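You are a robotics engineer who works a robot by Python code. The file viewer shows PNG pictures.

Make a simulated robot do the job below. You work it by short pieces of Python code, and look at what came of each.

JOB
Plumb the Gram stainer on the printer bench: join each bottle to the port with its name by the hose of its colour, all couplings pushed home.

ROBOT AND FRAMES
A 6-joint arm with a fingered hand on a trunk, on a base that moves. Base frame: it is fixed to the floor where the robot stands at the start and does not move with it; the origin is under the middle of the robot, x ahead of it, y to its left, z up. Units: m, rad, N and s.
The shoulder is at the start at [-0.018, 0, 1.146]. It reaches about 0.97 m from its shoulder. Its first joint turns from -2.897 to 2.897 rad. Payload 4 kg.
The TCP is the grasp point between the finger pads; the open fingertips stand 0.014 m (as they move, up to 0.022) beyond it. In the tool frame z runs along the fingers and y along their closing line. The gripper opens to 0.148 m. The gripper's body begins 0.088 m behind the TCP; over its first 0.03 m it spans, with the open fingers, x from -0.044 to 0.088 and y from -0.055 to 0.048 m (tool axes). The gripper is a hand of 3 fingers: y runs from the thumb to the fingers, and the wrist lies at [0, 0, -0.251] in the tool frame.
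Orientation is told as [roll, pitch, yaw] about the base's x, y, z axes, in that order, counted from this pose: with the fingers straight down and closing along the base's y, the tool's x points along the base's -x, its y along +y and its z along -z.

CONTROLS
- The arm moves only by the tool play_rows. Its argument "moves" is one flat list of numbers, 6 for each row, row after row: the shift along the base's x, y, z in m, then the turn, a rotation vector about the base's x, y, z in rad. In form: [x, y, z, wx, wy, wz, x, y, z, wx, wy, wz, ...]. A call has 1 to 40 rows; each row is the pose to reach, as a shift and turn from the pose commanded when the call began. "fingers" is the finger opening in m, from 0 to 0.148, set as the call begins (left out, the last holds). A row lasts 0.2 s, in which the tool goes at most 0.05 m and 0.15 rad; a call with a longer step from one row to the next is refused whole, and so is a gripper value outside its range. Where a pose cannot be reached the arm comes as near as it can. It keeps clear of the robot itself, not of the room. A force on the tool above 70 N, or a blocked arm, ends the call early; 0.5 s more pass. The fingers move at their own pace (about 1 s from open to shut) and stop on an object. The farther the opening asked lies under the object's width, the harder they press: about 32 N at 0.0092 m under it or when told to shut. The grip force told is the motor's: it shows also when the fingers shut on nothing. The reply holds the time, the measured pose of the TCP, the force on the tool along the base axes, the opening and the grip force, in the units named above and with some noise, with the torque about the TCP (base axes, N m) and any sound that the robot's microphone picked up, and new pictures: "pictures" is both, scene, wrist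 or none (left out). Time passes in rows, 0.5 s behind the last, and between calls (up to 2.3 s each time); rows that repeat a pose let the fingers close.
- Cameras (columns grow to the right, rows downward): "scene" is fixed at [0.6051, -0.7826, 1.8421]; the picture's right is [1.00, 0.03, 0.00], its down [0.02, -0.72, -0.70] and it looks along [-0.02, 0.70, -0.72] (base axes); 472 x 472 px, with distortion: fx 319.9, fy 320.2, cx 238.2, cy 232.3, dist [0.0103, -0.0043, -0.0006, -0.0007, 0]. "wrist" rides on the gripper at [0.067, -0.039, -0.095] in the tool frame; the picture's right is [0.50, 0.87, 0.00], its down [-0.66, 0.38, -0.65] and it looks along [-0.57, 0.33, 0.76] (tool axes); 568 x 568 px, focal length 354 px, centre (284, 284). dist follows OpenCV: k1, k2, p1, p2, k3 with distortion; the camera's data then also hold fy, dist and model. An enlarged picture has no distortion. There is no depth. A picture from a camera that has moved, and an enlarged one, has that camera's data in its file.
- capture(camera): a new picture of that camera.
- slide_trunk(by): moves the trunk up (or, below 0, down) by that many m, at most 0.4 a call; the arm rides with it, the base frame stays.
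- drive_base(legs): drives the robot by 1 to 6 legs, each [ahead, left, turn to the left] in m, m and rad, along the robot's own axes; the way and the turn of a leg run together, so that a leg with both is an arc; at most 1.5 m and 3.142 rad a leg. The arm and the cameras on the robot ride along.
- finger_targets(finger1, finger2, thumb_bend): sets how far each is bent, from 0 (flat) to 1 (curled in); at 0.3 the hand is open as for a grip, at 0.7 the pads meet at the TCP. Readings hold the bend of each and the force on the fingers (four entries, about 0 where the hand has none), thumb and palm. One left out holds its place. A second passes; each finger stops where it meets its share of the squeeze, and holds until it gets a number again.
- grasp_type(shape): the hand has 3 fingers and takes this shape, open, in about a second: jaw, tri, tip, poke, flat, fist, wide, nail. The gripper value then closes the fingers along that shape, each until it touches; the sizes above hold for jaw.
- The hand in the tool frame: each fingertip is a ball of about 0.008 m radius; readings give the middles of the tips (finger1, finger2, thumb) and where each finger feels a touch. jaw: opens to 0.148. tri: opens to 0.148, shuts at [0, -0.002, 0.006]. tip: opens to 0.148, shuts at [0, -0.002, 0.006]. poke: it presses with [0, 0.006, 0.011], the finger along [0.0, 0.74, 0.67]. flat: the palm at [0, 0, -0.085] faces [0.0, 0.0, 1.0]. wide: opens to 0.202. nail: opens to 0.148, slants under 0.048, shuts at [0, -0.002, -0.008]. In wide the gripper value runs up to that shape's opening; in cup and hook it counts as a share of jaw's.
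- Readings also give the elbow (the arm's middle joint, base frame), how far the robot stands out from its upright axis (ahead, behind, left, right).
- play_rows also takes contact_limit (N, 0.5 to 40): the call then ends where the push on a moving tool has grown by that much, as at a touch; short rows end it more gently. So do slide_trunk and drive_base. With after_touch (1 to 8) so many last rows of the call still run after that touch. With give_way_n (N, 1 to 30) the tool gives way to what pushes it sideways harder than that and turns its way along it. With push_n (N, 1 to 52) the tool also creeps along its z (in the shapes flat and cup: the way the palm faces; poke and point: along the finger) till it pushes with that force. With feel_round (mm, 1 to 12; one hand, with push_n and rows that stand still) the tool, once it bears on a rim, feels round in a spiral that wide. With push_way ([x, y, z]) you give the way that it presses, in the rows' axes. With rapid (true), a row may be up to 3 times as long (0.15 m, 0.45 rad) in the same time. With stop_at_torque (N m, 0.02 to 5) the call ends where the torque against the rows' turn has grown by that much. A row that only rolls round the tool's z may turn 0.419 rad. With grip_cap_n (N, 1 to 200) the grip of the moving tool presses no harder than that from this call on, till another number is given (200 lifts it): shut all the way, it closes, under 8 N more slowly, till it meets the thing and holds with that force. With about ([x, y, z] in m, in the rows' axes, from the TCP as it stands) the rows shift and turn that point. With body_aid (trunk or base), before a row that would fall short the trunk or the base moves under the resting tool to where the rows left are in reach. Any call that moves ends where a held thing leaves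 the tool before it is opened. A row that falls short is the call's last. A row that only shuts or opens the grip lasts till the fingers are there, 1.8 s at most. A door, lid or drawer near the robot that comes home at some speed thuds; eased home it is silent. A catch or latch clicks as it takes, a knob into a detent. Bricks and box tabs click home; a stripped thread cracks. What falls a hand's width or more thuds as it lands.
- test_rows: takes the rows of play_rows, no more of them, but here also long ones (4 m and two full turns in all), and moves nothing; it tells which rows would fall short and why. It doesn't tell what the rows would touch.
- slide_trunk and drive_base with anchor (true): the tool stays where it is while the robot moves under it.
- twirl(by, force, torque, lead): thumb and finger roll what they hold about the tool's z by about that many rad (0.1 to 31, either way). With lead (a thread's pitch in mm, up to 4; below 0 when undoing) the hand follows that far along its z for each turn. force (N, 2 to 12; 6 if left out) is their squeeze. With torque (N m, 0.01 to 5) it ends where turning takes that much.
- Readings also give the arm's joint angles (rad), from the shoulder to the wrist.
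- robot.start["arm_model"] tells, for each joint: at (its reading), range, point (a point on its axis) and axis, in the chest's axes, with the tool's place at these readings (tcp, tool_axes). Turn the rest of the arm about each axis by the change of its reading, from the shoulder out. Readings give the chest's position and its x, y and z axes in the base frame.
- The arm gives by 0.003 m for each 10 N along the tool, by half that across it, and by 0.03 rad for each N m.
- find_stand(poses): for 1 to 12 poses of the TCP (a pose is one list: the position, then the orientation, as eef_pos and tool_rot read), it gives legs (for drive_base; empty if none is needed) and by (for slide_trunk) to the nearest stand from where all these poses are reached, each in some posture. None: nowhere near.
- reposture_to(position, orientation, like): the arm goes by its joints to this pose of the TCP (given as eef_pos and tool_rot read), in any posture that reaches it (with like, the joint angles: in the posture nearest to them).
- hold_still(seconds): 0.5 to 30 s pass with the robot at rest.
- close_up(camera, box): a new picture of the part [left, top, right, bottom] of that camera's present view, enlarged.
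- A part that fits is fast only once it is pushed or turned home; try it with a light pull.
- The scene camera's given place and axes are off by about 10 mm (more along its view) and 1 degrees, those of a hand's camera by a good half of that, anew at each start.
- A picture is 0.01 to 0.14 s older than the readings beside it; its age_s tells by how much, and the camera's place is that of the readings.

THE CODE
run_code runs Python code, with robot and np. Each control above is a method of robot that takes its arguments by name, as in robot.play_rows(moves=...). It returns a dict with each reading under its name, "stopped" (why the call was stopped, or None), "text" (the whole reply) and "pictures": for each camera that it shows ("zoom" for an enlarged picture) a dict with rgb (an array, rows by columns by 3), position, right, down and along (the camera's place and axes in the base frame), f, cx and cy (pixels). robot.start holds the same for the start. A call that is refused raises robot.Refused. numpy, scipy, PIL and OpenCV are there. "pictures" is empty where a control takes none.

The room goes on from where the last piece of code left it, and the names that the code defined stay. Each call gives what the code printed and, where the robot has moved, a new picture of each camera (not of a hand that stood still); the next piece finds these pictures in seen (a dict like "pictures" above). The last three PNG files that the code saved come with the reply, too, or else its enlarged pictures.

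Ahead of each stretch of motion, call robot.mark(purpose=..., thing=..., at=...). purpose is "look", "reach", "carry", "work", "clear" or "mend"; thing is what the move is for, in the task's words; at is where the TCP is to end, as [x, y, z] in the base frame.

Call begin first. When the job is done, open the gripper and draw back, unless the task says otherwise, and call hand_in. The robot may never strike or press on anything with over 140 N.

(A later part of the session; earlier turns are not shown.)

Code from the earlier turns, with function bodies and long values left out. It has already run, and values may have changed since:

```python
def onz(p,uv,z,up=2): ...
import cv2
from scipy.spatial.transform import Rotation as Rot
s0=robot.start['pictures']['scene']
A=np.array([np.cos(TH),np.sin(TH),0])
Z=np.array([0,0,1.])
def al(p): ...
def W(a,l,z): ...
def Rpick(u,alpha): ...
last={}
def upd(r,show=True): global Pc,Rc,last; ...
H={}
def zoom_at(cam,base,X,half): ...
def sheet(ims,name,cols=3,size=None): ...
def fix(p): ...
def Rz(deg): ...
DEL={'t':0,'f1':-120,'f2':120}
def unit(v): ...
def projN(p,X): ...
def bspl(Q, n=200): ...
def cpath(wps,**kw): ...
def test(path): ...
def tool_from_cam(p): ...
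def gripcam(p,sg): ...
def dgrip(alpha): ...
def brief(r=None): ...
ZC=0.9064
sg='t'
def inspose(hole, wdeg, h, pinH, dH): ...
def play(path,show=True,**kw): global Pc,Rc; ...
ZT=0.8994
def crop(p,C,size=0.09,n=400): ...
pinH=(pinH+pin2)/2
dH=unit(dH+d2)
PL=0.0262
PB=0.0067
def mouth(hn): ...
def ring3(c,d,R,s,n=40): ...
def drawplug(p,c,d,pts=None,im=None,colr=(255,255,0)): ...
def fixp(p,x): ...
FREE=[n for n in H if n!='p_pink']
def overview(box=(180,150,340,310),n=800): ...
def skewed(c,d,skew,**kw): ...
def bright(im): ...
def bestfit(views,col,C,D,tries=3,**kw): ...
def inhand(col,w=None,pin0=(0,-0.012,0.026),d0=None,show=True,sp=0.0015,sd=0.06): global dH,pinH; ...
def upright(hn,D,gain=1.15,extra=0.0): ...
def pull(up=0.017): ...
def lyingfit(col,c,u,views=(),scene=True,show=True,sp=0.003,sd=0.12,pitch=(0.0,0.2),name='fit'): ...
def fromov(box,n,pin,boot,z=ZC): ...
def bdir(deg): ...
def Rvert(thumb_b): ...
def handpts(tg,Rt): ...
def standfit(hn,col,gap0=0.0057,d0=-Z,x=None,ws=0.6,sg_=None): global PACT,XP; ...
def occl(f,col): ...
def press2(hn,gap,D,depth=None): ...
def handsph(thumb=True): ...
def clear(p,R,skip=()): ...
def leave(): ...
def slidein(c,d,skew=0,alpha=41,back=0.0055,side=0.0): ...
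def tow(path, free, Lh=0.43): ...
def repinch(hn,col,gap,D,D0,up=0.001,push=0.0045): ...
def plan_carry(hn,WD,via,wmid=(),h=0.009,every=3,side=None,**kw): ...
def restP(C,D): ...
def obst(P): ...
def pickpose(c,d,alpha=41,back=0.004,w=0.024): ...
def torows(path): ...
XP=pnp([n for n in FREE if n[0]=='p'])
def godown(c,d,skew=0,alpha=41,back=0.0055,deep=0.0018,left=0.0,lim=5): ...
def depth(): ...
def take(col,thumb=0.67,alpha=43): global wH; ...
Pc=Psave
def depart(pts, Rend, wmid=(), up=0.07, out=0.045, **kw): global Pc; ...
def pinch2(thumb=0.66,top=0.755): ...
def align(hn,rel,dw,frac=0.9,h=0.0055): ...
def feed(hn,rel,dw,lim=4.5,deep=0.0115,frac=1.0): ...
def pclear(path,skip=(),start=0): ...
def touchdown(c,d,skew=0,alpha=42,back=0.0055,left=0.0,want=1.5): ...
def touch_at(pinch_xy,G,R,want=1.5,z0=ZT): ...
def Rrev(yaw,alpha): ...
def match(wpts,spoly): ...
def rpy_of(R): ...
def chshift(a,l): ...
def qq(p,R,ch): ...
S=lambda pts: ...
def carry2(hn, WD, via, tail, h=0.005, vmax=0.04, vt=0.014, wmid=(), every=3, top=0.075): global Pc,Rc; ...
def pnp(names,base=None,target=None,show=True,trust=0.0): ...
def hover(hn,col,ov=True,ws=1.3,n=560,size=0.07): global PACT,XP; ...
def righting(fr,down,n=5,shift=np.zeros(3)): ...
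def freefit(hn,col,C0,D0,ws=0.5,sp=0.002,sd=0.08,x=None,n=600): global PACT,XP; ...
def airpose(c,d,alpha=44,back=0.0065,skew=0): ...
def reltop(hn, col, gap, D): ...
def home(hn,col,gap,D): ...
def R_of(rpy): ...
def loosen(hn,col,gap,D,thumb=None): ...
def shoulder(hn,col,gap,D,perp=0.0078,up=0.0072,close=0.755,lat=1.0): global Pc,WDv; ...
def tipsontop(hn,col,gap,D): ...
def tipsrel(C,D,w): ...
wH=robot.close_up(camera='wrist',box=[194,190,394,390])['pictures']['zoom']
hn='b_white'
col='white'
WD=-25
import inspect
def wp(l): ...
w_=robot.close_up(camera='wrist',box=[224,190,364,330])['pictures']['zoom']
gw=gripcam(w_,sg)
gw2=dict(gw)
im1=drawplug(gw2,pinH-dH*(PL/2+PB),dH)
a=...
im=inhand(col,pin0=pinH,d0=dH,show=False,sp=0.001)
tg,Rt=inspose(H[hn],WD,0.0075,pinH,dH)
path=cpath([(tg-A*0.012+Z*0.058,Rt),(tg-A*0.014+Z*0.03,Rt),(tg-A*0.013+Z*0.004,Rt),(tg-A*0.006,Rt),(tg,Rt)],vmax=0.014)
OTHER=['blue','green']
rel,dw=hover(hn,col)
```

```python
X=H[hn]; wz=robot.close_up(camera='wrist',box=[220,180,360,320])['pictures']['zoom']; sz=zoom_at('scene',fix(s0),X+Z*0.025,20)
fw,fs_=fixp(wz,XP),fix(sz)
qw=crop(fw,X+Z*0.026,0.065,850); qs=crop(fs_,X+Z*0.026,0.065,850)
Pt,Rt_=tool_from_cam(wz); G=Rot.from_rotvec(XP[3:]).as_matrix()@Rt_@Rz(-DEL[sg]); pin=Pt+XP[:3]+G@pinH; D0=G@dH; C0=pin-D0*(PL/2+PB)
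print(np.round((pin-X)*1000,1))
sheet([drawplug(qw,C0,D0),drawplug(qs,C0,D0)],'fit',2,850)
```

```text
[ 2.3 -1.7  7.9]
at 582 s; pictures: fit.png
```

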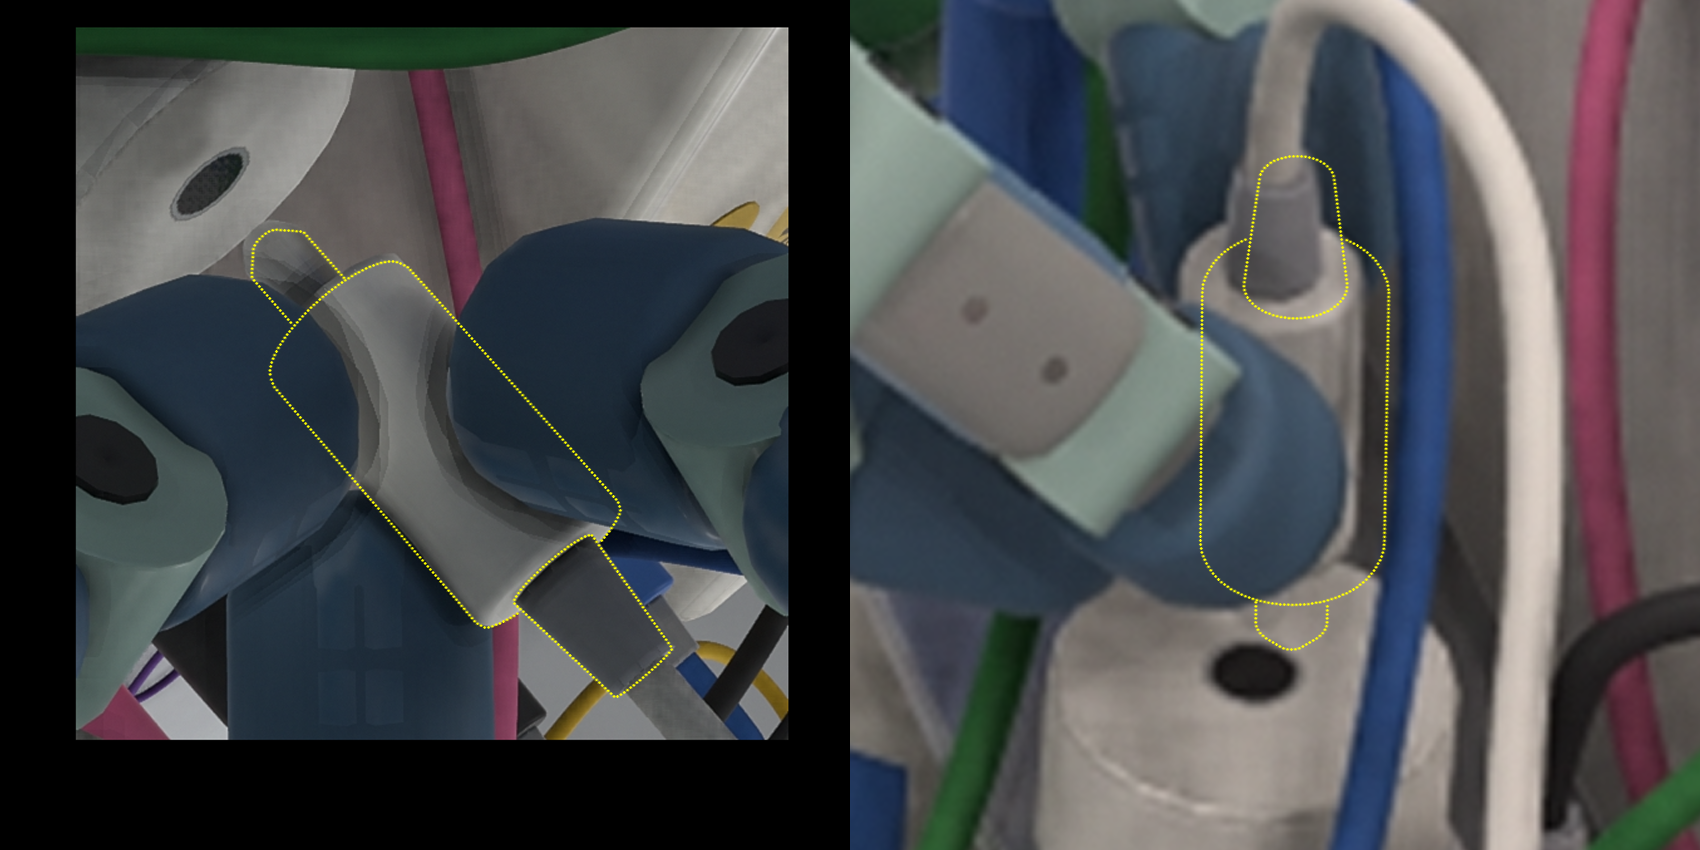

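```python
depth()
robot.mark(purpose='work',thing='white coupling into the white bottle',at=[float(v) for v in Pc-Z*0.01])
rel=np.array([0.0004,0.0,0.008])
base=feed(hn,rel,dw,frac=0.8,lim=5.5); brief()
gap,D=standfit(hn,col)
```

```text
tips above the axis (mm) [5.2 5.1] from the rear [7.5 7.9]
fed: ball centre 5.3 mm below the mouth F [-0.3, 0.4, 0.2] ff [5.0, 4.9, 0.0, 0.0, 0.0, 0.1] stop stopped in row 11: the force on the tool changed b None
 bend [0.66, 0.67, 0.67] ff [5.0, 4.9, 0.0, 0.0, 0.0, 0.1] tq [0.0, 0.01, 0.02] 
 tips(grip) [[0.0139, 0.0054, 0.007], [-0.0106, 0.005, 0.0084], [0.0005, -0.0121, 0.0047]]
 touch(grip) [[0.0083, 0.0072, 0.0081], [-0.0056, 0.0057, 0.0096], None]
  ["stopped in row 11: the force on the tool changed by as much as was asked; the commanded pose now lies on the row's line, as far along as the tool got"]
pnp [] prior [-0.  0. -0.] shift [-0.  0. -0.] res 0.0
gap 7.7 mm lean deg (x,y) [0.9 1.5] axis off [ 0.6  0.7 -0. ] scores [48.0, 48.0] actual-cmd [ 1.8 -0.6  1.8]
at 584 s; pictures: scene, wrist, fit.png
```

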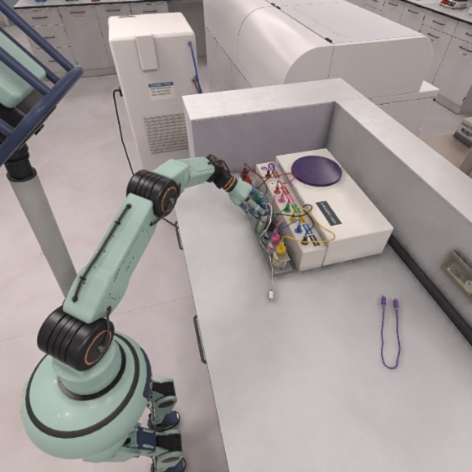

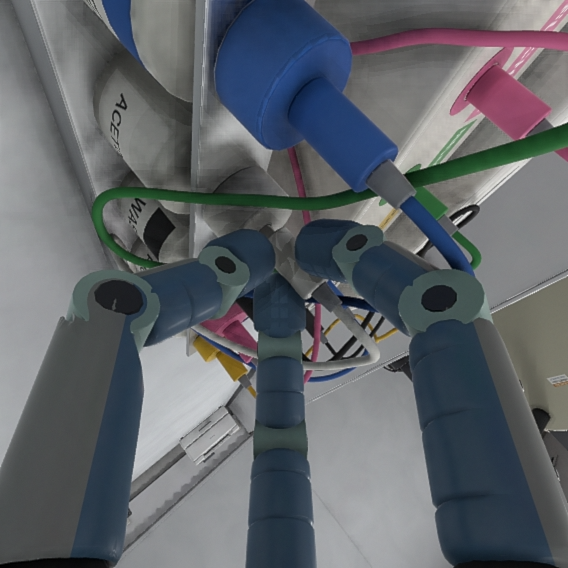

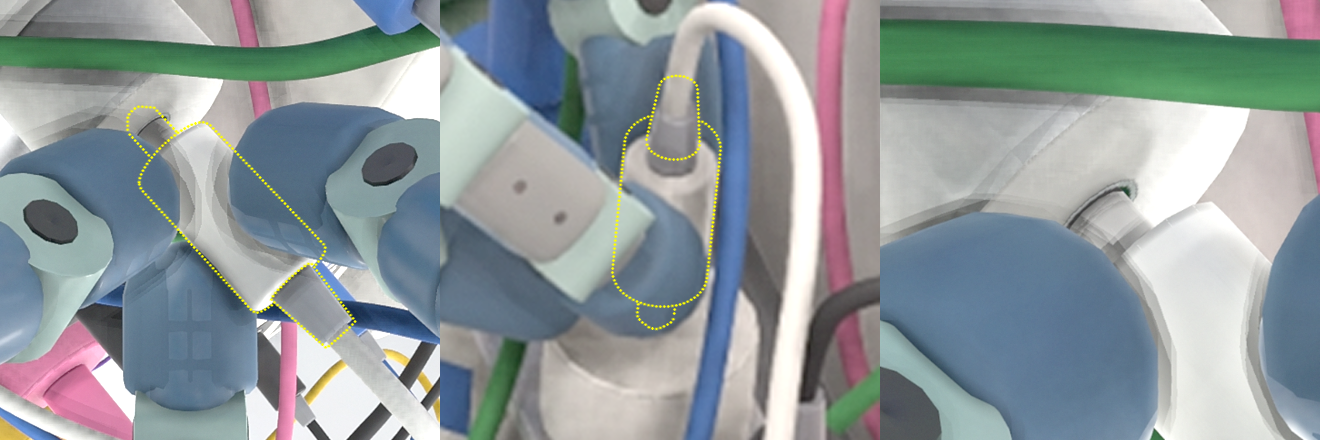

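```python
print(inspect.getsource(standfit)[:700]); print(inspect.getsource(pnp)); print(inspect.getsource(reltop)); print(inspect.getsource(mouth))
X=H[hn]
zc=robot.close_up(camera='wrist',box=[235,195,305,265])['pictures']['zoom']
f=fixp(zc,np.zeros(6)); im=bright(zc['rgb']).copy()
cv2.polylines(im,[np.round((projN(f,ring3(X,Z,0.004,0))-0.5)*16).astype(np.int32)],True,(0,255,255),1,cv2.LINE_AA,4)
print(np.round((tool_from_cam(zc)[0]-Pc)*1000,1), np.round((np.array(last['eef_pos'])-Pc)*1000,1))
sheet([im],'fit',1,800)
```

```text
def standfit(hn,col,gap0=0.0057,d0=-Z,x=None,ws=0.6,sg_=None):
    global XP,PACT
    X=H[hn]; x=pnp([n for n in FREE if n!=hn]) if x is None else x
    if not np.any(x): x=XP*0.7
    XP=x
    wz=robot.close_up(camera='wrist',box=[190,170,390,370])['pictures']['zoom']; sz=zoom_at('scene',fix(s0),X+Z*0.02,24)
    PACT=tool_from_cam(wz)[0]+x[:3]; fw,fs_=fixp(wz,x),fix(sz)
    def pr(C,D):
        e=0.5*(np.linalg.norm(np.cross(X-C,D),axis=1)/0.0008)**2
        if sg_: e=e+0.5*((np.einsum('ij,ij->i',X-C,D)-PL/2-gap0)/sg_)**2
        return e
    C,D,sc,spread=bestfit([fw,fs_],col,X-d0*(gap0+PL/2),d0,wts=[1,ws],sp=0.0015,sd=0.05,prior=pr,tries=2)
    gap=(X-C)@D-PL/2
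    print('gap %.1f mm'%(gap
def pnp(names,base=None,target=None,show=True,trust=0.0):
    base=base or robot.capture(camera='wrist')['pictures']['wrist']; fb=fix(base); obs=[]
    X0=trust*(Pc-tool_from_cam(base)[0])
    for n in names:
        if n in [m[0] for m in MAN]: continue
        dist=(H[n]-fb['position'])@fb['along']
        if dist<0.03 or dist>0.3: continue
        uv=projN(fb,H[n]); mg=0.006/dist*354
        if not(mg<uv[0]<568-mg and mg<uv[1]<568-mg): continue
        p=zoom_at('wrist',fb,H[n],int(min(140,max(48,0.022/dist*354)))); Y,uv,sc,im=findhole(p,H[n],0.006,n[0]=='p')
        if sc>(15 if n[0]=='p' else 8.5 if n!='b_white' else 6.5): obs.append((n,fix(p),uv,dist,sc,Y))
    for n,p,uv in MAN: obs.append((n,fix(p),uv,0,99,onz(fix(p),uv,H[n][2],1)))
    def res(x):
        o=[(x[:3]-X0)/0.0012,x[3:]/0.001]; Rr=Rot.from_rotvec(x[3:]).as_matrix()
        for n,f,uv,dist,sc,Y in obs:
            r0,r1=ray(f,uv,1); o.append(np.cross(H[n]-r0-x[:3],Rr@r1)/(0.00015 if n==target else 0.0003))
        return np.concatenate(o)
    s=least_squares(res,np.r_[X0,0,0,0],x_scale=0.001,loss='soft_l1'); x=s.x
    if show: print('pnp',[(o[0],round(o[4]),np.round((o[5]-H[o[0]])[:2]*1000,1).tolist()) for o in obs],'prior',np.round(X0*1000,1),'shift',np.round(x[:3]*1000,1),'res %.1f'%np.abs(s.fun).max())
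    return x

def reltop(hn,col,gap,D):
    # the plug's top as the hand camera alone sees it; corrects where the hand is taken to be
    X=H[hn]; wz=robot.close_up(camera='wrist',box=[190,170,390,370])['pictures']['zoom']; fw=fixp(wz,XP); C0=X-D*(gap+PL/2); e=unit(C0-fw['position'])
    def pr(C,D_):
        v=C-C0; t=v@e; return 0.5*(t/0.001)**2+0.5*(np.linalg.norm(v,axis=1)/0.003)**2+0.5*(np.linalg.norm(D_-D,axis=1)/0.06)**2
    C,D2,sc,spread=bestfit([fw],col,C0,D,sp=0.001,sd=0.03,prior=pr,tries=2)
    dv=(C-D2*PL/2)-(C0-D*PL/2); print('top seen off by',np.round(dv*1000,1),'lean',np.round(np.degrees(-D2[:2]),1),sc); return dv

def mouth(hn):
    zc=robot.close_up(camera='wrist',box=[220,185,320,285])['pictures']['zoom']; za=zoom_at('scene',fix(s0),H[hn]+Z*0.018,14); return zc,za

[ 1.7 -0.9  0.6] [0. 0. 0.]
at 584 s; pictures: fit.png
```

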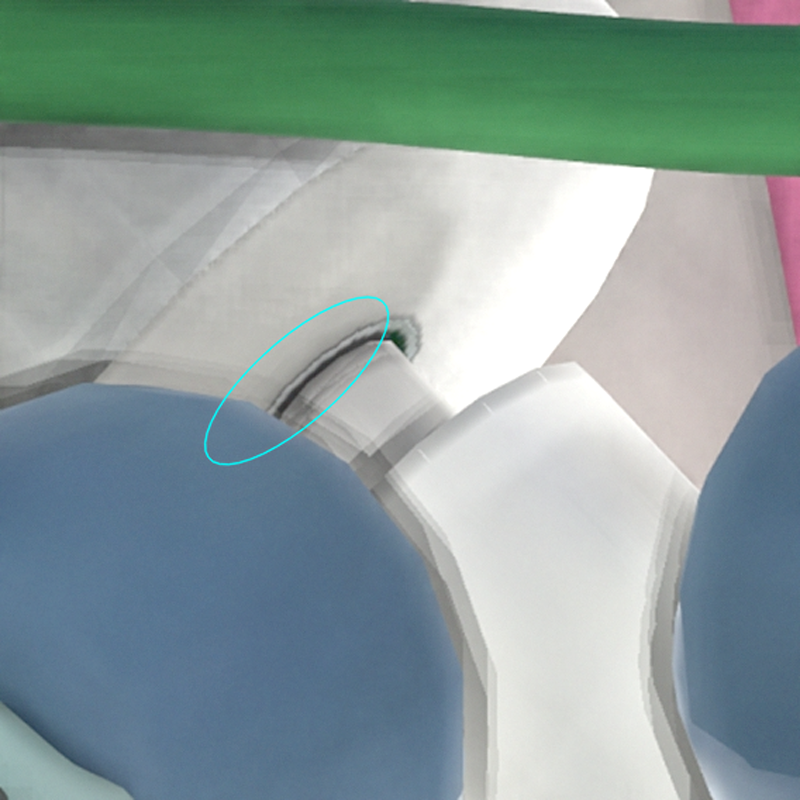

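```python
MAN=[(hn,zc,(329*0.71,398*0.71))]
x=pnp([hn],target=hn,trust=0.6); MAN=[]
gap,D=standfit(hn,col,x=x,ws=1.0)
```

```text
pnp [('b_white', 99, [2.8, -1.8])] prior [-1.   0.6 -0.4] shift [-1.2  0.5 -0.7] res 0.3
gap 5.3 mm lean deg (x,y) [0.9 1.4] axis off [ 0.4 -0.1 -0. ] scores [77.0, 77.0] actual-cmd [ 0.4 -0.4 -0.1]
at 584 s; pictures: fit.png
```

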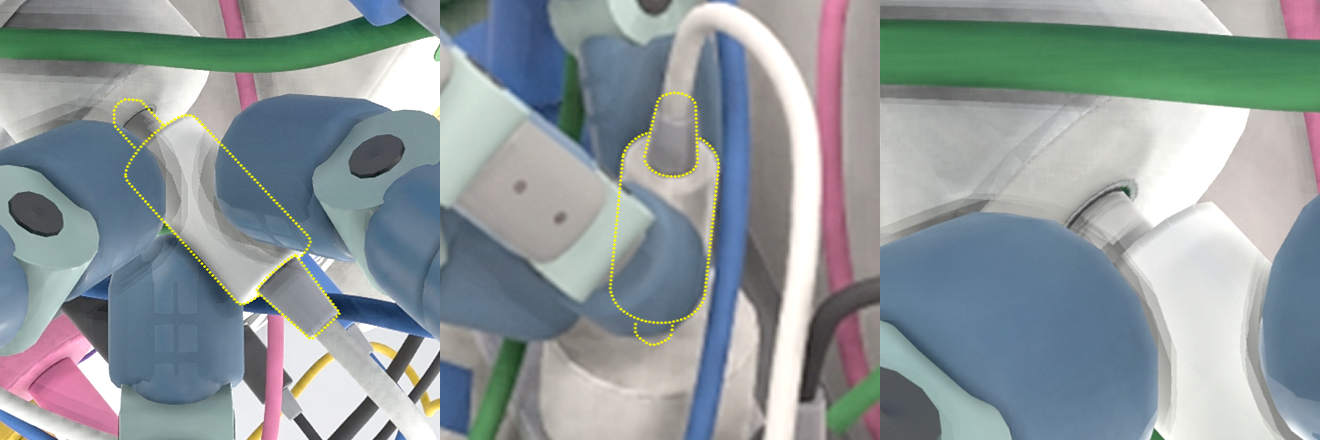

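```python
def refx(ref,rcol,trust=0.6,show=False):
    global OTHER
    base=robot.capture(camera='wrist')['pictures']['wrist']; fb=fix(base); C0=H[ref]+Z*PL/2
    X0=trust*(Pc-tool_from_cam(base)[0])
    dist=(C0-fb['position'])@fb['along']; p=zoom_at('wrist',fb,C0+Z*0.004,int(min(280,0.06/dist*354)))
    f=fix(p); e=unit(C0-f['position'])
    def pr(C,D): return 0.5*(np.linalg.norm(C0-C-X0,axis=1)/0.002)**2+0.5*(np.linalg.norm(D+Z,axis=1)/0.01)**2
    o=OTHER; OTHER=[]
    try: C,D,sc,spread=bestfit([f],rcol,C0-X0,-Z,sp=0.0015,sd=0.01,prior=pr,tries=2)
    finally: OTHER=o
    x=np.r_[C0-C,0,0,0]; print('ref',ref,'shift',np.round(x[:3]*1000,1),'prior',np.round(X0*1000,1),sc)
    if show: sheet([drawplug(f,C,D)],'ref',1,500)
    return x
x=refx('b_blue','blue',show=True)
```

```text
ref b_blue shift [-1.   0.3 -0.3] prior [-1.   0.6 -0.4] [43.5, 43.4]
at 584 s; pictures: ref.png
```

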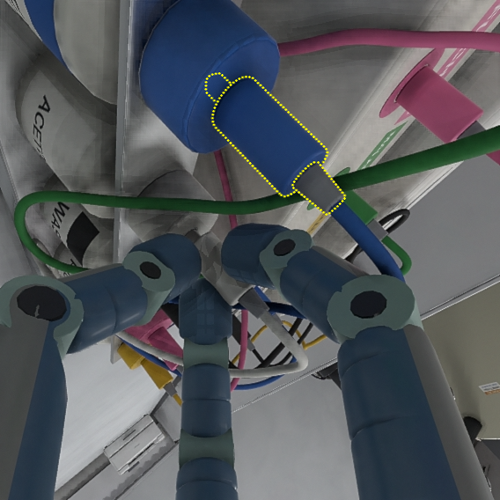

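```python
standfit0=standfit; REF=('b_blue','blue')
def standfit(hn,col,gap0=0.0057,d0=-Z,x=None,ws=0.9,sg_=None):
    if x is None and REF: x=refx(*REF)
    return standfit0(hn,col,gap0,d0,x=x,ws=ws,sg_=sg_)
good,gap,D=loosen(hn,col,gap,D,thumb=0.66); print(good)
```

```text
loose: F [-1.0, -1.5, 0.1] ff [0.0, 0.0, 0.1, 0.1, 0.1, 0.0]
ref b_blue shift [-1.4  0.3 -0.3] prior [-1.1  0.5 -0.2] [43.2, 43.2]
gap 5.8 mm lean deg (x,y) [2.  0.1] axis off [ 0.1 -0.1 -0. ] scores [77.1, 77.1] actual-cmd [ 0.4 -0.6  0.1]
True
at 586 s; pictures: scene, wrist, fit.png
```

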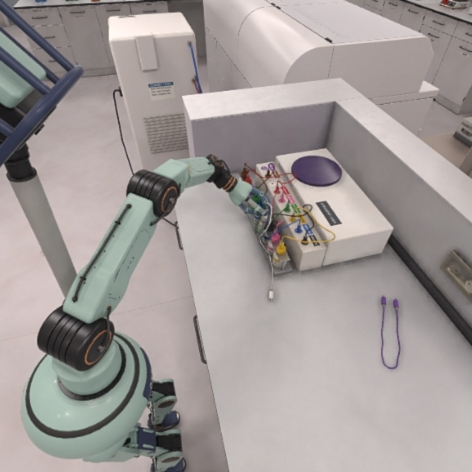

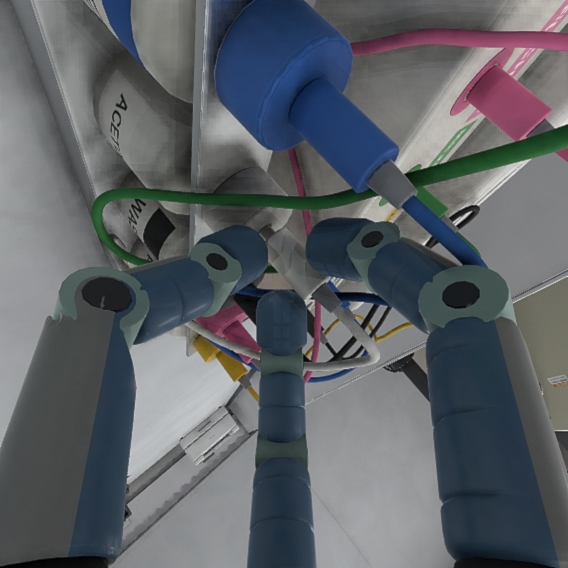

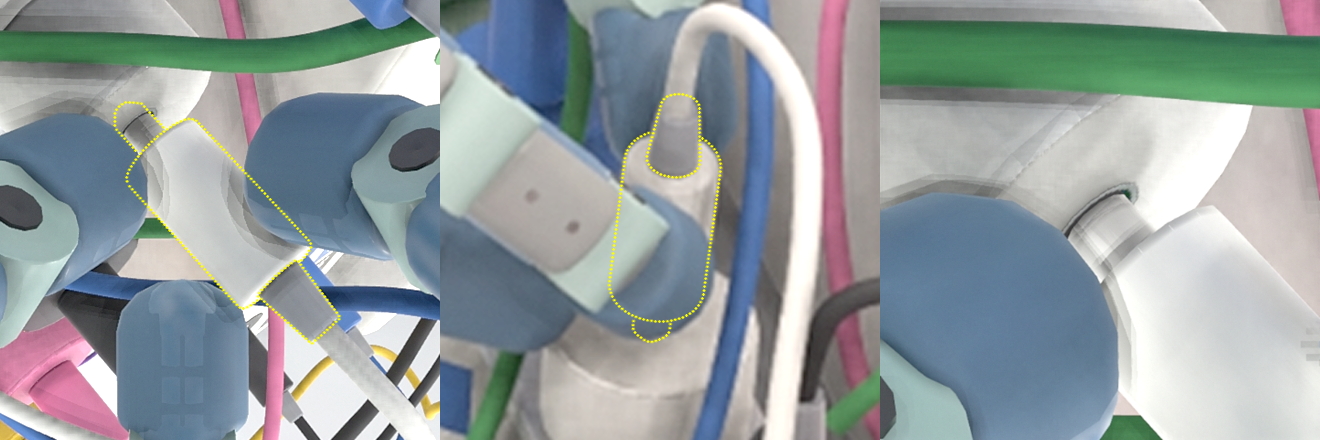

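```python
robot.mark(purpose='work',thing='press the white coupling home in the white bottle',at=[float(v) for v in H[hn]+Z*0.03])
ok,gap,D=home(hn,col,gap,D); print(ok,FREE)
```

```text
top seen off by [ 0.5 -0.6 -0.2] lean [0.9 0.9] [39.7, 39.7]
move [-5.5 -1.5 15. ]
on the shoulder: F [0.1, 0.9, 2.8] ff [7.2, 7.8] [[0.0093, 0.0025, 0.0032], [-0.0094, 0.002, 0.0028]]
ref b_blue shift [-0.6 -0.7  1.2] prior [0.5 0.  1.1] [36.3, 36.2]
gap 5.6 mm lean deg (x,y) [-6.1  0.6] axis off [-0.8 -0.6 -0.1] scores [45.1, 45.1] actual-cmd [-1.5 -0.7 -0.6]
OFF [-0.0014  0.0014  0.0065]
pressed: F [-0.9, 0.5, 16.5] ff [11.7, 13.6] heard snap None
True
pull: F [1.7, 0.3, -0.5] ff [4.1, 3.7] None
True ['p_violet', 'b_violet', 'p_white']
at 591 s; pictures: scene, wrist, fit.png, home.png
```

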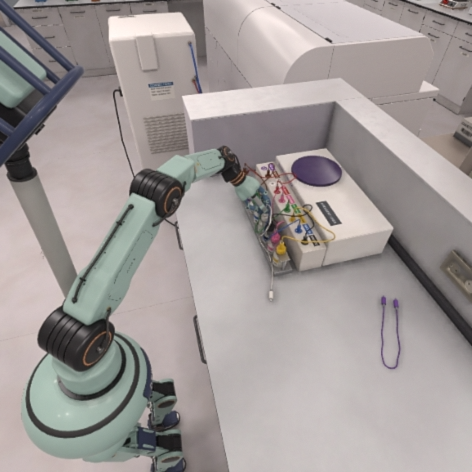

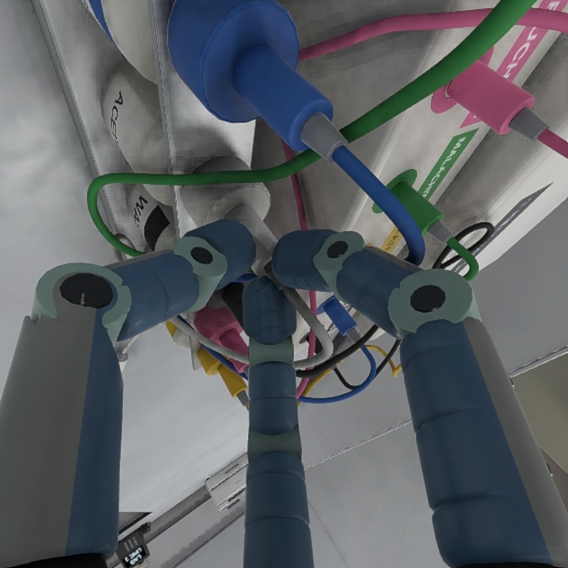

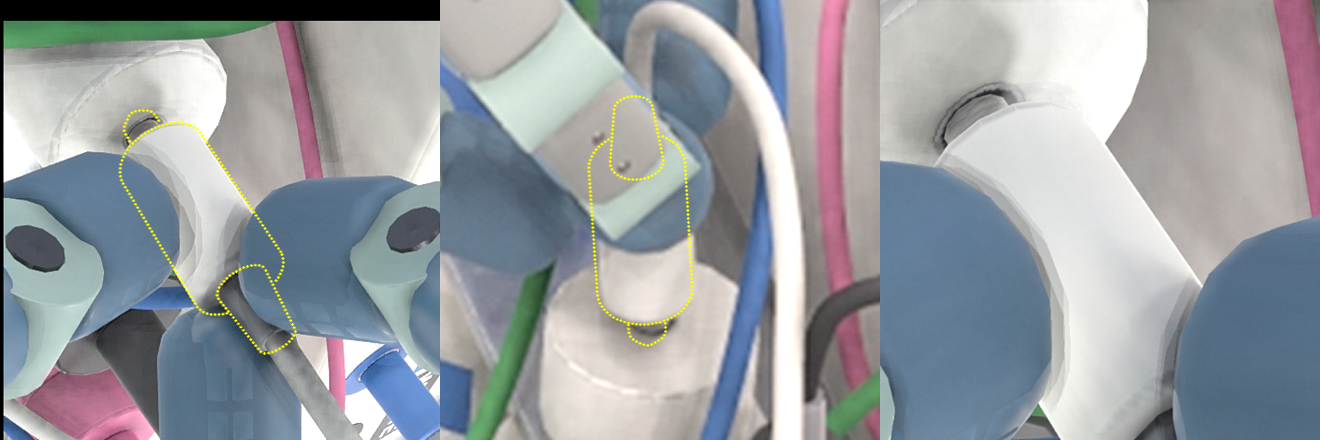

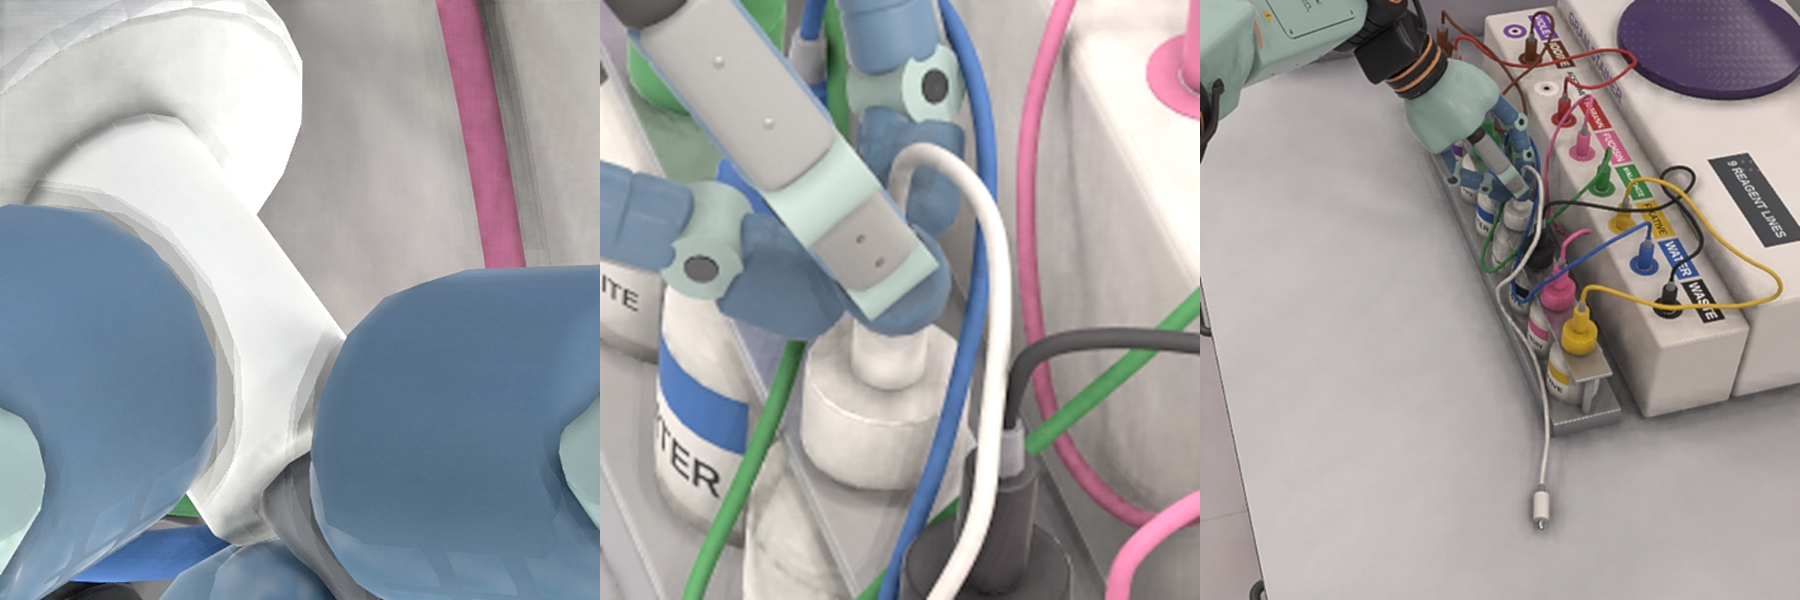

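```python
box=(340,280,440,380); n=900
ov=robot.close_up(camera='scene',box=list(box))['pictures']['zoom']; imv=cv2.resize(ov['rgb'],(n,n),interpolation=cv2.INTER_CUBIC)
box2=(235,225,325,315); ov2=overview(box2,n)
sheet([imv,ov2],'ov',2,900)
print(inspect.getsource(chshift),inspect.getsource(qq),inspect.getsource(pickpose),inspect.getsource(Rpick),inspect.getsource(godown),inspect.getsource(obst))
```

```text
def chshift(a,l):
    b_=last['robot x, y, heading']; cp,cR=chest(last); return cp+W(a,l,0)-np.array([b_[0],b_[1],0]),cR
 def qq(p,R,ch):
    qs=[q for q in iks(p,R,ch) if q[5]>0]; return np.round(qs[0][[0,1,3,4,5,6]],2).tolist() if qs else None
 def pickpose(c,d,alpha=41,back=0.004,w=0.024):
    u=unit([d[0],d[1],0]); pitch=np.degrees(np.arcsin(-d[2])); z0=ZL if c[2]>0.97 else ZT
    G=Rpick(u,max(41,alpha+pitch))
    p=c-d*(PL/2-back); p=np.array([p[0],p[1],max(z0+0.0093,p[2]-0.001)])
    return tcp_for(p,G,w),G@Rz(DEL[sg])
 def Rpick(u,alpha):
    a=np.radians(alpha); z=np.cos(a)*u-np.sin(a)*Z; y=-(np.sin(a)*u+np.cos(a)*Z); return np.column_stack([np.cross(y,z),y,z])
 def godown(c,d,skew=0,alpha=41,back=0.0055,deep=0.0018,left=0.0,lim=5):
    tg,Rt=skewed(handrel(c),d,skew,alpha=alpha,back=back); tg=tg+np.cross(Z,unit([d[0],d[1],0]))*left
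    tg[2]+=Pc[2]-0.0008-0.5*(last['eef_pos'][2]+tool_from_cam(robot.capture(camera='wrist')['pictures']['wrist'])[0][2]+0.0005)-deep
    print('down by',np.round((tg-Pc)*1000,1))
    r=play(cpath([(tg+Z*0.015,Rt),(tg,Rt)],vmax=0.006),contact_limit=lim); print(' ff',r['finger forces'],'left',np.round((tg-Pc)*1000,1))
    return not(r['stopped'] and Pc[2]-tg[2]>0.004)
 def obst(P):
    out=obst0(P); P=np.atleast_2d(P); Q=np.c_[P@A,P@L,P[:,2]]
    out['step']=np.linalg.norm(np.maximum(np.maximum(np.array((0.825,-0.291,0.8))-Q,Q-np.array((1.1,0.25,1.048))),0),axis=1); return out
at 591 s; pictures: ov.png
```

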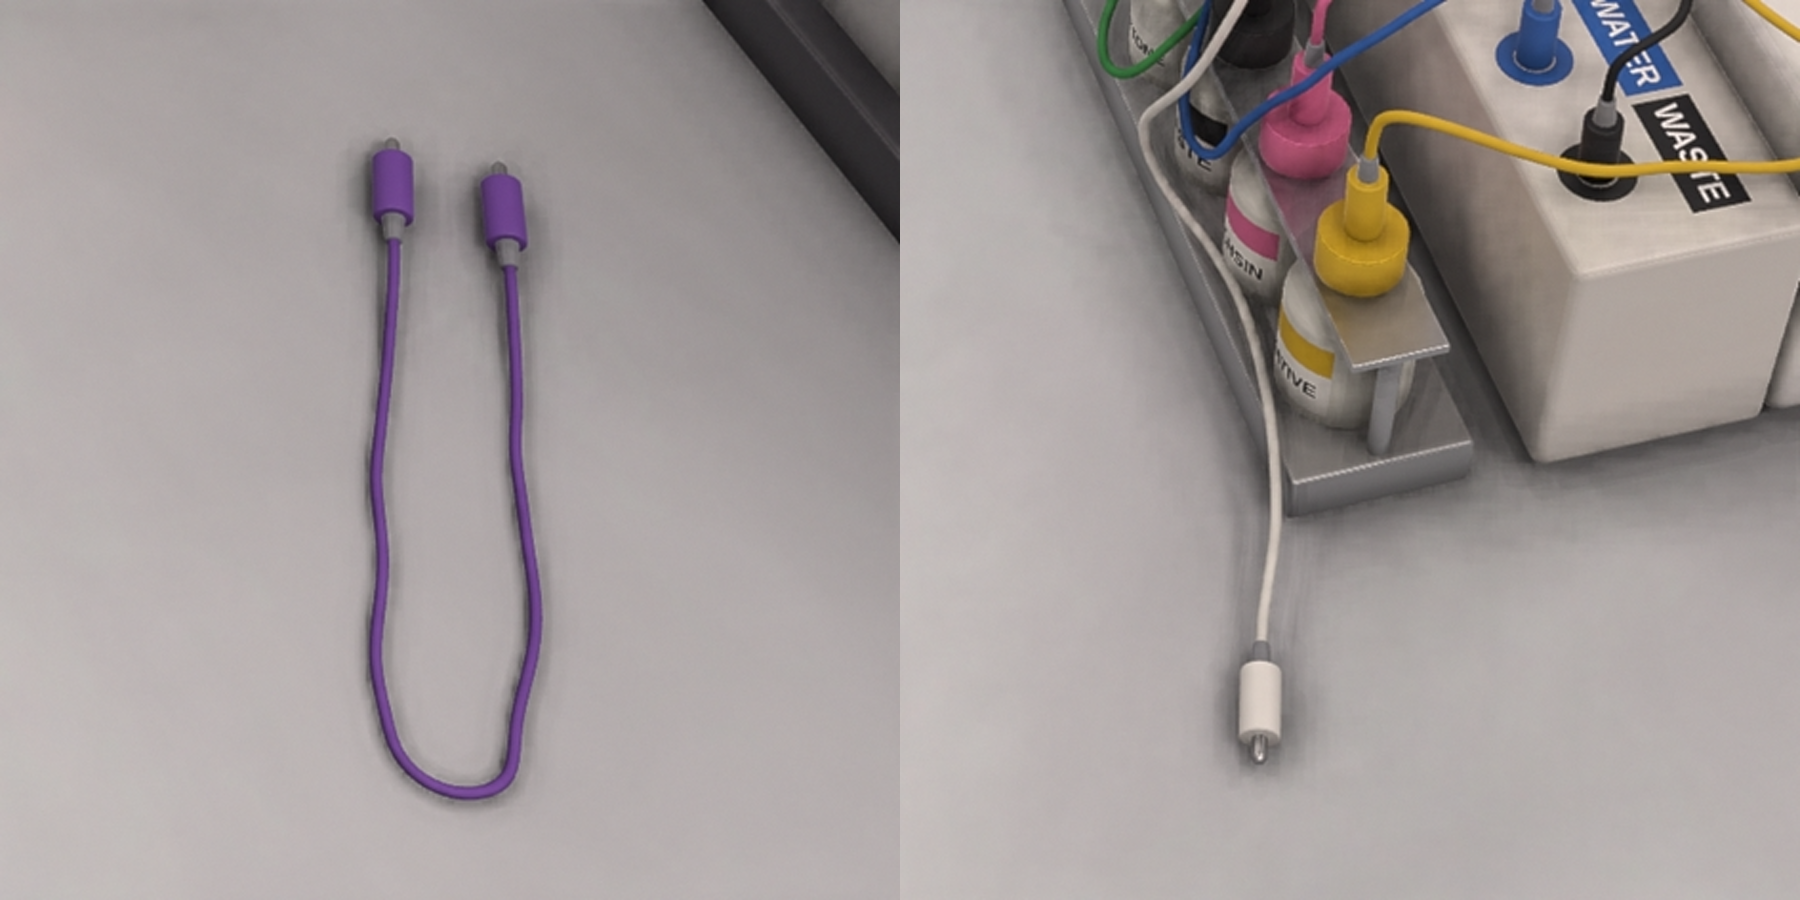

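```python
f0=fix(s0)
def bp(box,n,q,z): return onz(f0,(box[0]+q[0]*(box[2]-box[0])/n,box[1]+q[1]*(box[3]-box[1])/n),z,1)
VP=[(393,240),(391,320),(382,400),(376,490),(382,560),(376,650),(383,720),(410,772),(460,795),(505,785),(518,720),(535,620),(528,550),(517,470),(515,350),(510,268)]
VH=np.array([al(bp(box,n,q,ZT+0.003)) for q in VP]); print(np.round(VH[:,:2],3), np.linalg.norm(np.diff(VH,axis=0),axis=1).sum())
c,u=fromov(box,n,(392,140),(393,238)); v1=lyingfit('violet',c,u,show=False)
c,u=fromov(box,n,(498,163),(510,265)); v2=lyingfit('violet',c,u,show=False)
c,u=fromov(box2,n,(358,762),(363,642)); w2=lyingfit('white',c,u)
c,d=w2
for sk in (0,12,25):
    tg,Rt=skewed(c,d,sk,alpha=43,back=0.0055); print(sk,np.round(al(tg-0.251*Rt[:,2]),2),clear(tg,Rt))
    for l in (-0.493,-0.3,-0.2,-0.15): print('   ',l,qq(tg,Rt,chshift(0.0955,l)))
```

```text
[[ 0.957 -0.501]
 [ 0.938 -0.529]
 [ 0.917 -0.556]
 [ 0.896 -0.586]
 [ 0.884 -0.608]
 [ 0.864 -0.635]
 [ 0.853 -0.656]
 [ 0.852 -0.673]
 [ 0.863 -0.684]
 [ 0.879 -0.685]
 [ 0.896 -0.668]
 [ 0.921 -0.64 ]
 [ 0.933 -0.618]
 [ 0.947 -0.592]
 [ 0.974 -0.552]
 [ 0.992 -0.522]] 0.4348366836712235
violet c [ 1.0656 -0.1758  0.9065] al [ 0.966  -0.483   0.9065] yaw 74.9 pitch 0.4 scores [51.8, 51.8, 51.8] spread 0.0
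violet c [ 1.1035 -0.1851  0.9064] al [ 0.9994 -0.5031  0.9064] yaw 77.8 pitch 0.2 scores [51.4, 51.4, 51.4] spread 0.0
white c [ 0.6907 -0.167   0.9068] al [ 0.6105 -0.3638  0.9068] yaw -92.8 pitch -1.7 scores [43.6, 43.6, 43.5] spread 0.0
0 [ 0.68 -0.18  1.09] [(-14, 'plate', [-0.03, 0.03, -0.09]), (-12, 'b_pink', [0.0, 0.03, -0.21]), (-10, 'b_yellow', [-0.02, 0.0, -0.18])]
    -0.493 [-0.48, 1.1, 0.96, -0.58, 1.68, -0.58]
    -0.3 [-0.19, 0.92, 1.35, -0.74, 1.37, -0.64]
    -0.2 [-0.03, 0.89, 1.41, -0.83, 1.26, -0.71]
    -0.15 [0.05, 0.89, 1.4, -0.87, 1.22, -0.76]
12 [ 0.64 -0.17  1.09] [(-7, 'plate', [-0.03, 0.03, -0.1]), (5, 'b_yellow_cap', [-0.02, 0.02, -0.12]), (5, 'b_pink', [0.0, 0.0, -0.25])]
    -0.493 [-0.52, 1.02, 1.15, -0.68, 1.52, -0.63]
    -0.3 [-0.22, 0.84, 1.52, -0.87, 1.23, -0.66]
    -0.2 [-0.05, 0.82, 1.58, -0.98, 1.11, -0.71]
    -0.15 [0.04, 0.82, 1.58, -1.02, 1.06, -0.75]
25 [ 0.6  -0.17  1.09] [(-4, 'plate', [-0.05, 0.03, -0.06]), (3, 'base', [-0.06, 0.03, -0.04]), (18, 'b_yellow_cap', [-0.04, 0.0, -0.1])]
    -0.493 [-0.55, 0.93, 1.35, -0.81, 1.36, -0.67]
    -0.3 [-0.24, 0.77, 1.69, -1.04, 1.07, -0.65]
    -0.2 [-0.05, 0.74, 1.75, -1.18, 0.96, -0.68]
    -0.15 [0.04, 0.74, 1.75, -1.24, 0.9, -0.7]
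at 591 s; pictures: fit.png
```

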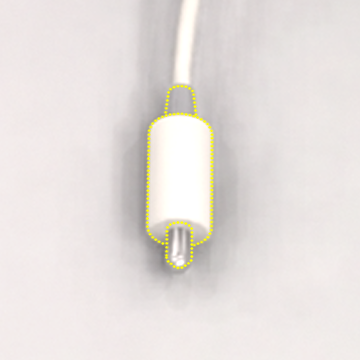

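```python
def resamp(P,ds):
    s=np.r_[0,np.cumsum(np.linalg.norm(np.diff(P,axis=0),axis=1))]; n=int(round(s[-1]/ds))+1; t=np.linspace(0,s[-1],n)
    return np.c_[np.interp(t,s,P[:,0]),np.interp(t,s,P[:,1])]
def drag(P,m,track,kb=0.0):
    # quasi-static chain on a rubbing bench; node 0 follows the track
    P=P.copy(); l0=np.linalg.norm(np.diff(P,axis=0),axis=1); n=len(P)
    for h in track:
        dx=np.zeros_like(P); dx[0]=h-P[0]; T=np.diff(P,axis=0); T/=np.linalg.norm(T,axis=1)[:,None]; err=l0-np.linalg.norm(np.diff(P,axis=0),axis=1)
        w=m/np.linalg.norm(dx[0])
        J=np.zeros((n-1,2*n))
        for i in range(n-1): J[i,2*i:2*i+2]=-T[i]; J[i,2*i+2:2*i+4]=T[i]
        for it in range(12):
            Wi=np.repeat(1/w[1:],2); Jf=J[:,2:]; rhs=err-J[:,:2]@dx[0]
            lam=np.linalg.solve((Jf*Wi)@Jf.T,rhs); dx[1:]=(Wi*(Jf.T@lam)).reshape(-1,2)
            w=m/np.maximum(np.linalg.norm(dx,axis=1),1e-5)
        P+=dx
    return P
full=np.r_[[al(v1[0]+v1[1]*0.013)[:2]],VH[:,:2],[al(v2[0]+v2[1]*0.013)[:2]]]
CH=resamp(full,0.018)
def simv(k,pts,mp):
    tr=resamp(bspl([np.r_[CH[k],0]]+[np.r_[p,0] for p in pts],200)[:,:2],0.002)[1:]; out=[]
    for P in (CH[k::-1],CH[k:]):
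        m=np.ones(len(P)); m[-2:]=mp; out.append(drag(P,m,tr))
    return out
img=np.full((900,900,3),255,np.uint8)
def px(P): P=np.atleast_2d(P); return np.round(np.c_[(-0.2-P[:,1])*1400,(1.02-P[:,0])*1400]).astype(np.int32)
cv2.polylines(img,[px(CH)],False,(150,0,200),2)
k=int(np.argmin(np.linalg.norm(CH-[0.862,-0.638],axis=1))); print(k,len(CH),CH[k])
for pts,colr in (([(0.75,-0.65),(0.58,-0.65),(0.47,-0.53)],(255,0,0)),([(0.7,-0.62),(0.47,-0.53)],(0,0,255))):
    for mp in (3,20):
        o=simv(k,pts,mp)
        for P in o:
            cv2.polylines(img,[px(P)],False,colr,1); cv2.polylines(img,[px(P[-3:])],False,colr,6); u=P[-1]-P[-3]; print(mp,np.round(P[-2],3),round(np.degrees(np.arctan2(u[1],u[0]))))
sheet([img],'sim',1,800)
```

```text
11 29 [ 0.8639 -0.6356]
3 [ 0.933 -0.47 ] 14
3 [ 0.996 -0.509] 49
20 [ 0.964 -0.488] 28
20 [ 0.998 -0.508] 57
3 [ 0.93 -0.49] 10
3 [ 0.972 -0.51 ] 9
20 [ 0.964 -0.488] 43
20 [ 0.998 -0.508] 64
at 591 s; pictures: sim.png
```

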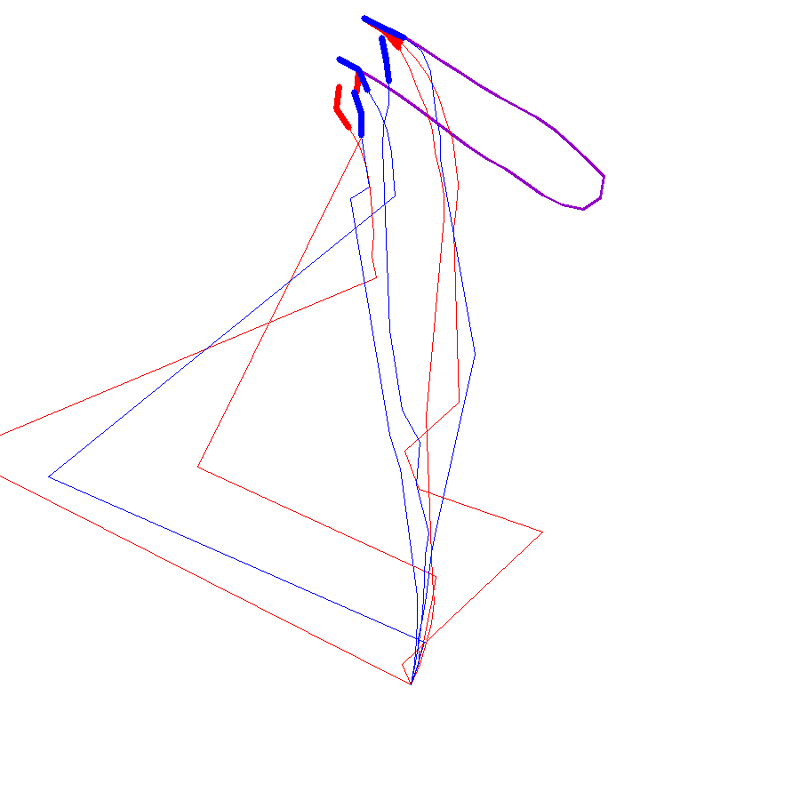

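```python
def ftl(P,track,nseg):
    Lh=np.linalg.norm(np.diff(P,axis=0),axis=1).sum()-0.013; Q=resamp(P,(Lh+0.013)/nseg); l=Lh/nseg
    for h in track:
        Q[0]=h
        for i in range(1,len(Q)):
            v=Q[i]-Q[i-1]; n_=np.linalg.norm(v)
            if n_>l: Q[i]=Q[i-1]+v/n_*l
    return Q
img=np.full((900,900,3),255,np.uint8); cv2.polylines(img,[px(CH)],False,(150,0,200),2)
for pts,colr in (([(0.75,-0.65),(0.58,-0.65),(0.47,-0.53)],(255,0,0)),([(0.7,-0.62),(0.47,-0.53)],(0,0,255)),([(0.7,-0.65),(0.52,-0.66),(0.5,-0.5)],(0,150,0))):
    tr=resamp(bspl([np.r_[CH[k],0]]+[np.r_[p,0] for p in pts],200)[:,:2],0.002)[1:]
    for ns in (1,3):
        for P in (CH[k::-1],CH[k:]):
            Q=ftl(P,tr,ns); u=Q[-1]-Q[-2]; cv2.polylines(img,[px(Q)],False,colr,1); cv2.circle(img,tuple(px(Q[-1])[0]),8,colr,-1 if ns==1 else 2); print(colr,ns,np.round(Q[-1],3),round(np.degrees(np.arctan2(u[1],u[0]))))
sheet([img],'sim',1,700)
for l in (-0.25,-0.2,-0.15):
    ch=chshift(0.0955,l); print('stand',l)
    for hn_,wd_ in (('p_white',-22),('b_violet',-28),('p_violet',-24)):
        t_,R_=inspose(H[hn_],wd_,0.0,np.array([0,-0.012,0.026]),dgrip(43)); print('  ',hn_,qq(t_,R_,ch),clear(t_,R_)[:2])
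    for c_,y_ in (((0.66,-0.58),-10),((0.75,-0.6),0),((0.66,-0.62),-25)):
        t_,R_=skewed(W(*c_,ZC),Rz(y_)@A,0,alpha=43,back=0.0055); print('  ',c_,qq(t_,R_,ch))
```

```text
(255, 0, 0) 1 [ 0.645 -0.587] -18
(255, 0, 0) 1 [ 0.757 -0.562] -6
(255, 0, 0) 3 [ 0.628 -0.62 ] -18
(255, 0, 0) 3 [ 0.735 -0.626] -4
(0, 0, 255) 1 [ 0.652 -0.557] -8
(0, 0, 255) 1 [ 0.759 -0.537] -1
(0, 0, 255) 3 [ 0.646 -0.583] -13
(0, 0, 255) 3 [ 0.75  -0.596] -6
(0, 150, 0) 1 [ 0.658 -0.594] -31
(0, 150, 0) 1 [ 0.781 -0.569] -14
(0, 150, 0) 3 [ 0.62  -0.627] -24
(0, 150, 0) 3 [ 0.733 -0.632] -4
stand -0.25
   p_white [-0.67, 0.86, 1.05, -0.92, 0.94, 1.53] [(2, 'machine', [0.0, -0.03, 0.0]), (16, 'p_brown', [0.03, 0.02, -0.01])]
   b_violet [-0.78, 0.75, 1.31, -0.99, 1.0, 1.83] [(3, 'b_violet_cap', [0.0, -0.02, 0.01]), (18, 'b_red', [0.03, 0.02, -0.01])]
   p_violet None [(2, 'machine', [0.0, -0.03, 0.0]), (13, 'b_brown', [0.0, -0.06, -0.04])]
   (0.66, -0.58) [0.64, 0.72, 1.84, 2.18, 0.47, 0.62]
   (0.75, -0.6) [0.63, 0.9, 1.41, 1.56, 0.49, 1.17]
   (0.66, -0.62) [0.62, 0.73, 1.81, 2.62, 0.35, 0.42]
stand -0.2
   p_white [-0.61, 0.76, 1.23, -0.97, 0.84, 1.57] [(2, 'machine', [0.0, -0.03, 0.0]), (16, 'p_brown', [0.03, 0.02, -0.01])]
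   b_violet [-0.72, 0.66, 1.48, -1.05, 0.92, 1.87] [(3, 'b_violet_cap', [0.0, -0.02, 0.01]), (18, 'b_red', [0.03, 0.02, -0.01])]
   p_violet [-0.75, 1.07, 0.62, -0.84, 1.16, 1.42] [(2, 'machine', [0.0, -0.03, 0.0]), (13, 'b_brown', [0.0, -0.06, -0.04])]
   (0.66, -0.58) [0.72, 0.77, 1.72, 1.96, 0.48, 0.8]
   (0.75, -0.6) [0.69, 0.97, 1.25, 1.38, 0.55, 1.33]
   (0.66, -0.62) [0.69, 0.78, 1.69, 2.34, 0.33, 0.65]
stand -0.15
   p_white [-0.54, 0.68, 1.37, -1.02, 0.76, 1.6] [(2, 'machine', [0.0, -0.03, 0.0]), (16, 'p_brown', [0.03, 0.02, -0.01])]
   b_violet [-0.65, 0.58, 1.62, -1.11, 0.84, 1.91] [(3, 'b_violet_cap', [0.0, -0.02, 0.01]), (18, 'b_red', [0.03, 0.02, -0.01])]
   p_violet [-0.69, 0.91, 0.94, -0.89, 1.01, 1.52] [(2, 'machine', [0.0, -0.03, 0.0]), (13, 'b_brown', [0.0, -0.06, -0.04])]
   (0.66, -0.58) [0.79, 0.84, 1.57, 1.75, 0.5, 0.98]
   (0.75, -0.6) [0.75, 1.07, 1.05, 1.21, 0.62, 1.49]
   (0.66, -0.62) [0.76, 0.85, 1.55, 2.02, 0.32, 0.93]
at 591 s; pictures: sim.png
```

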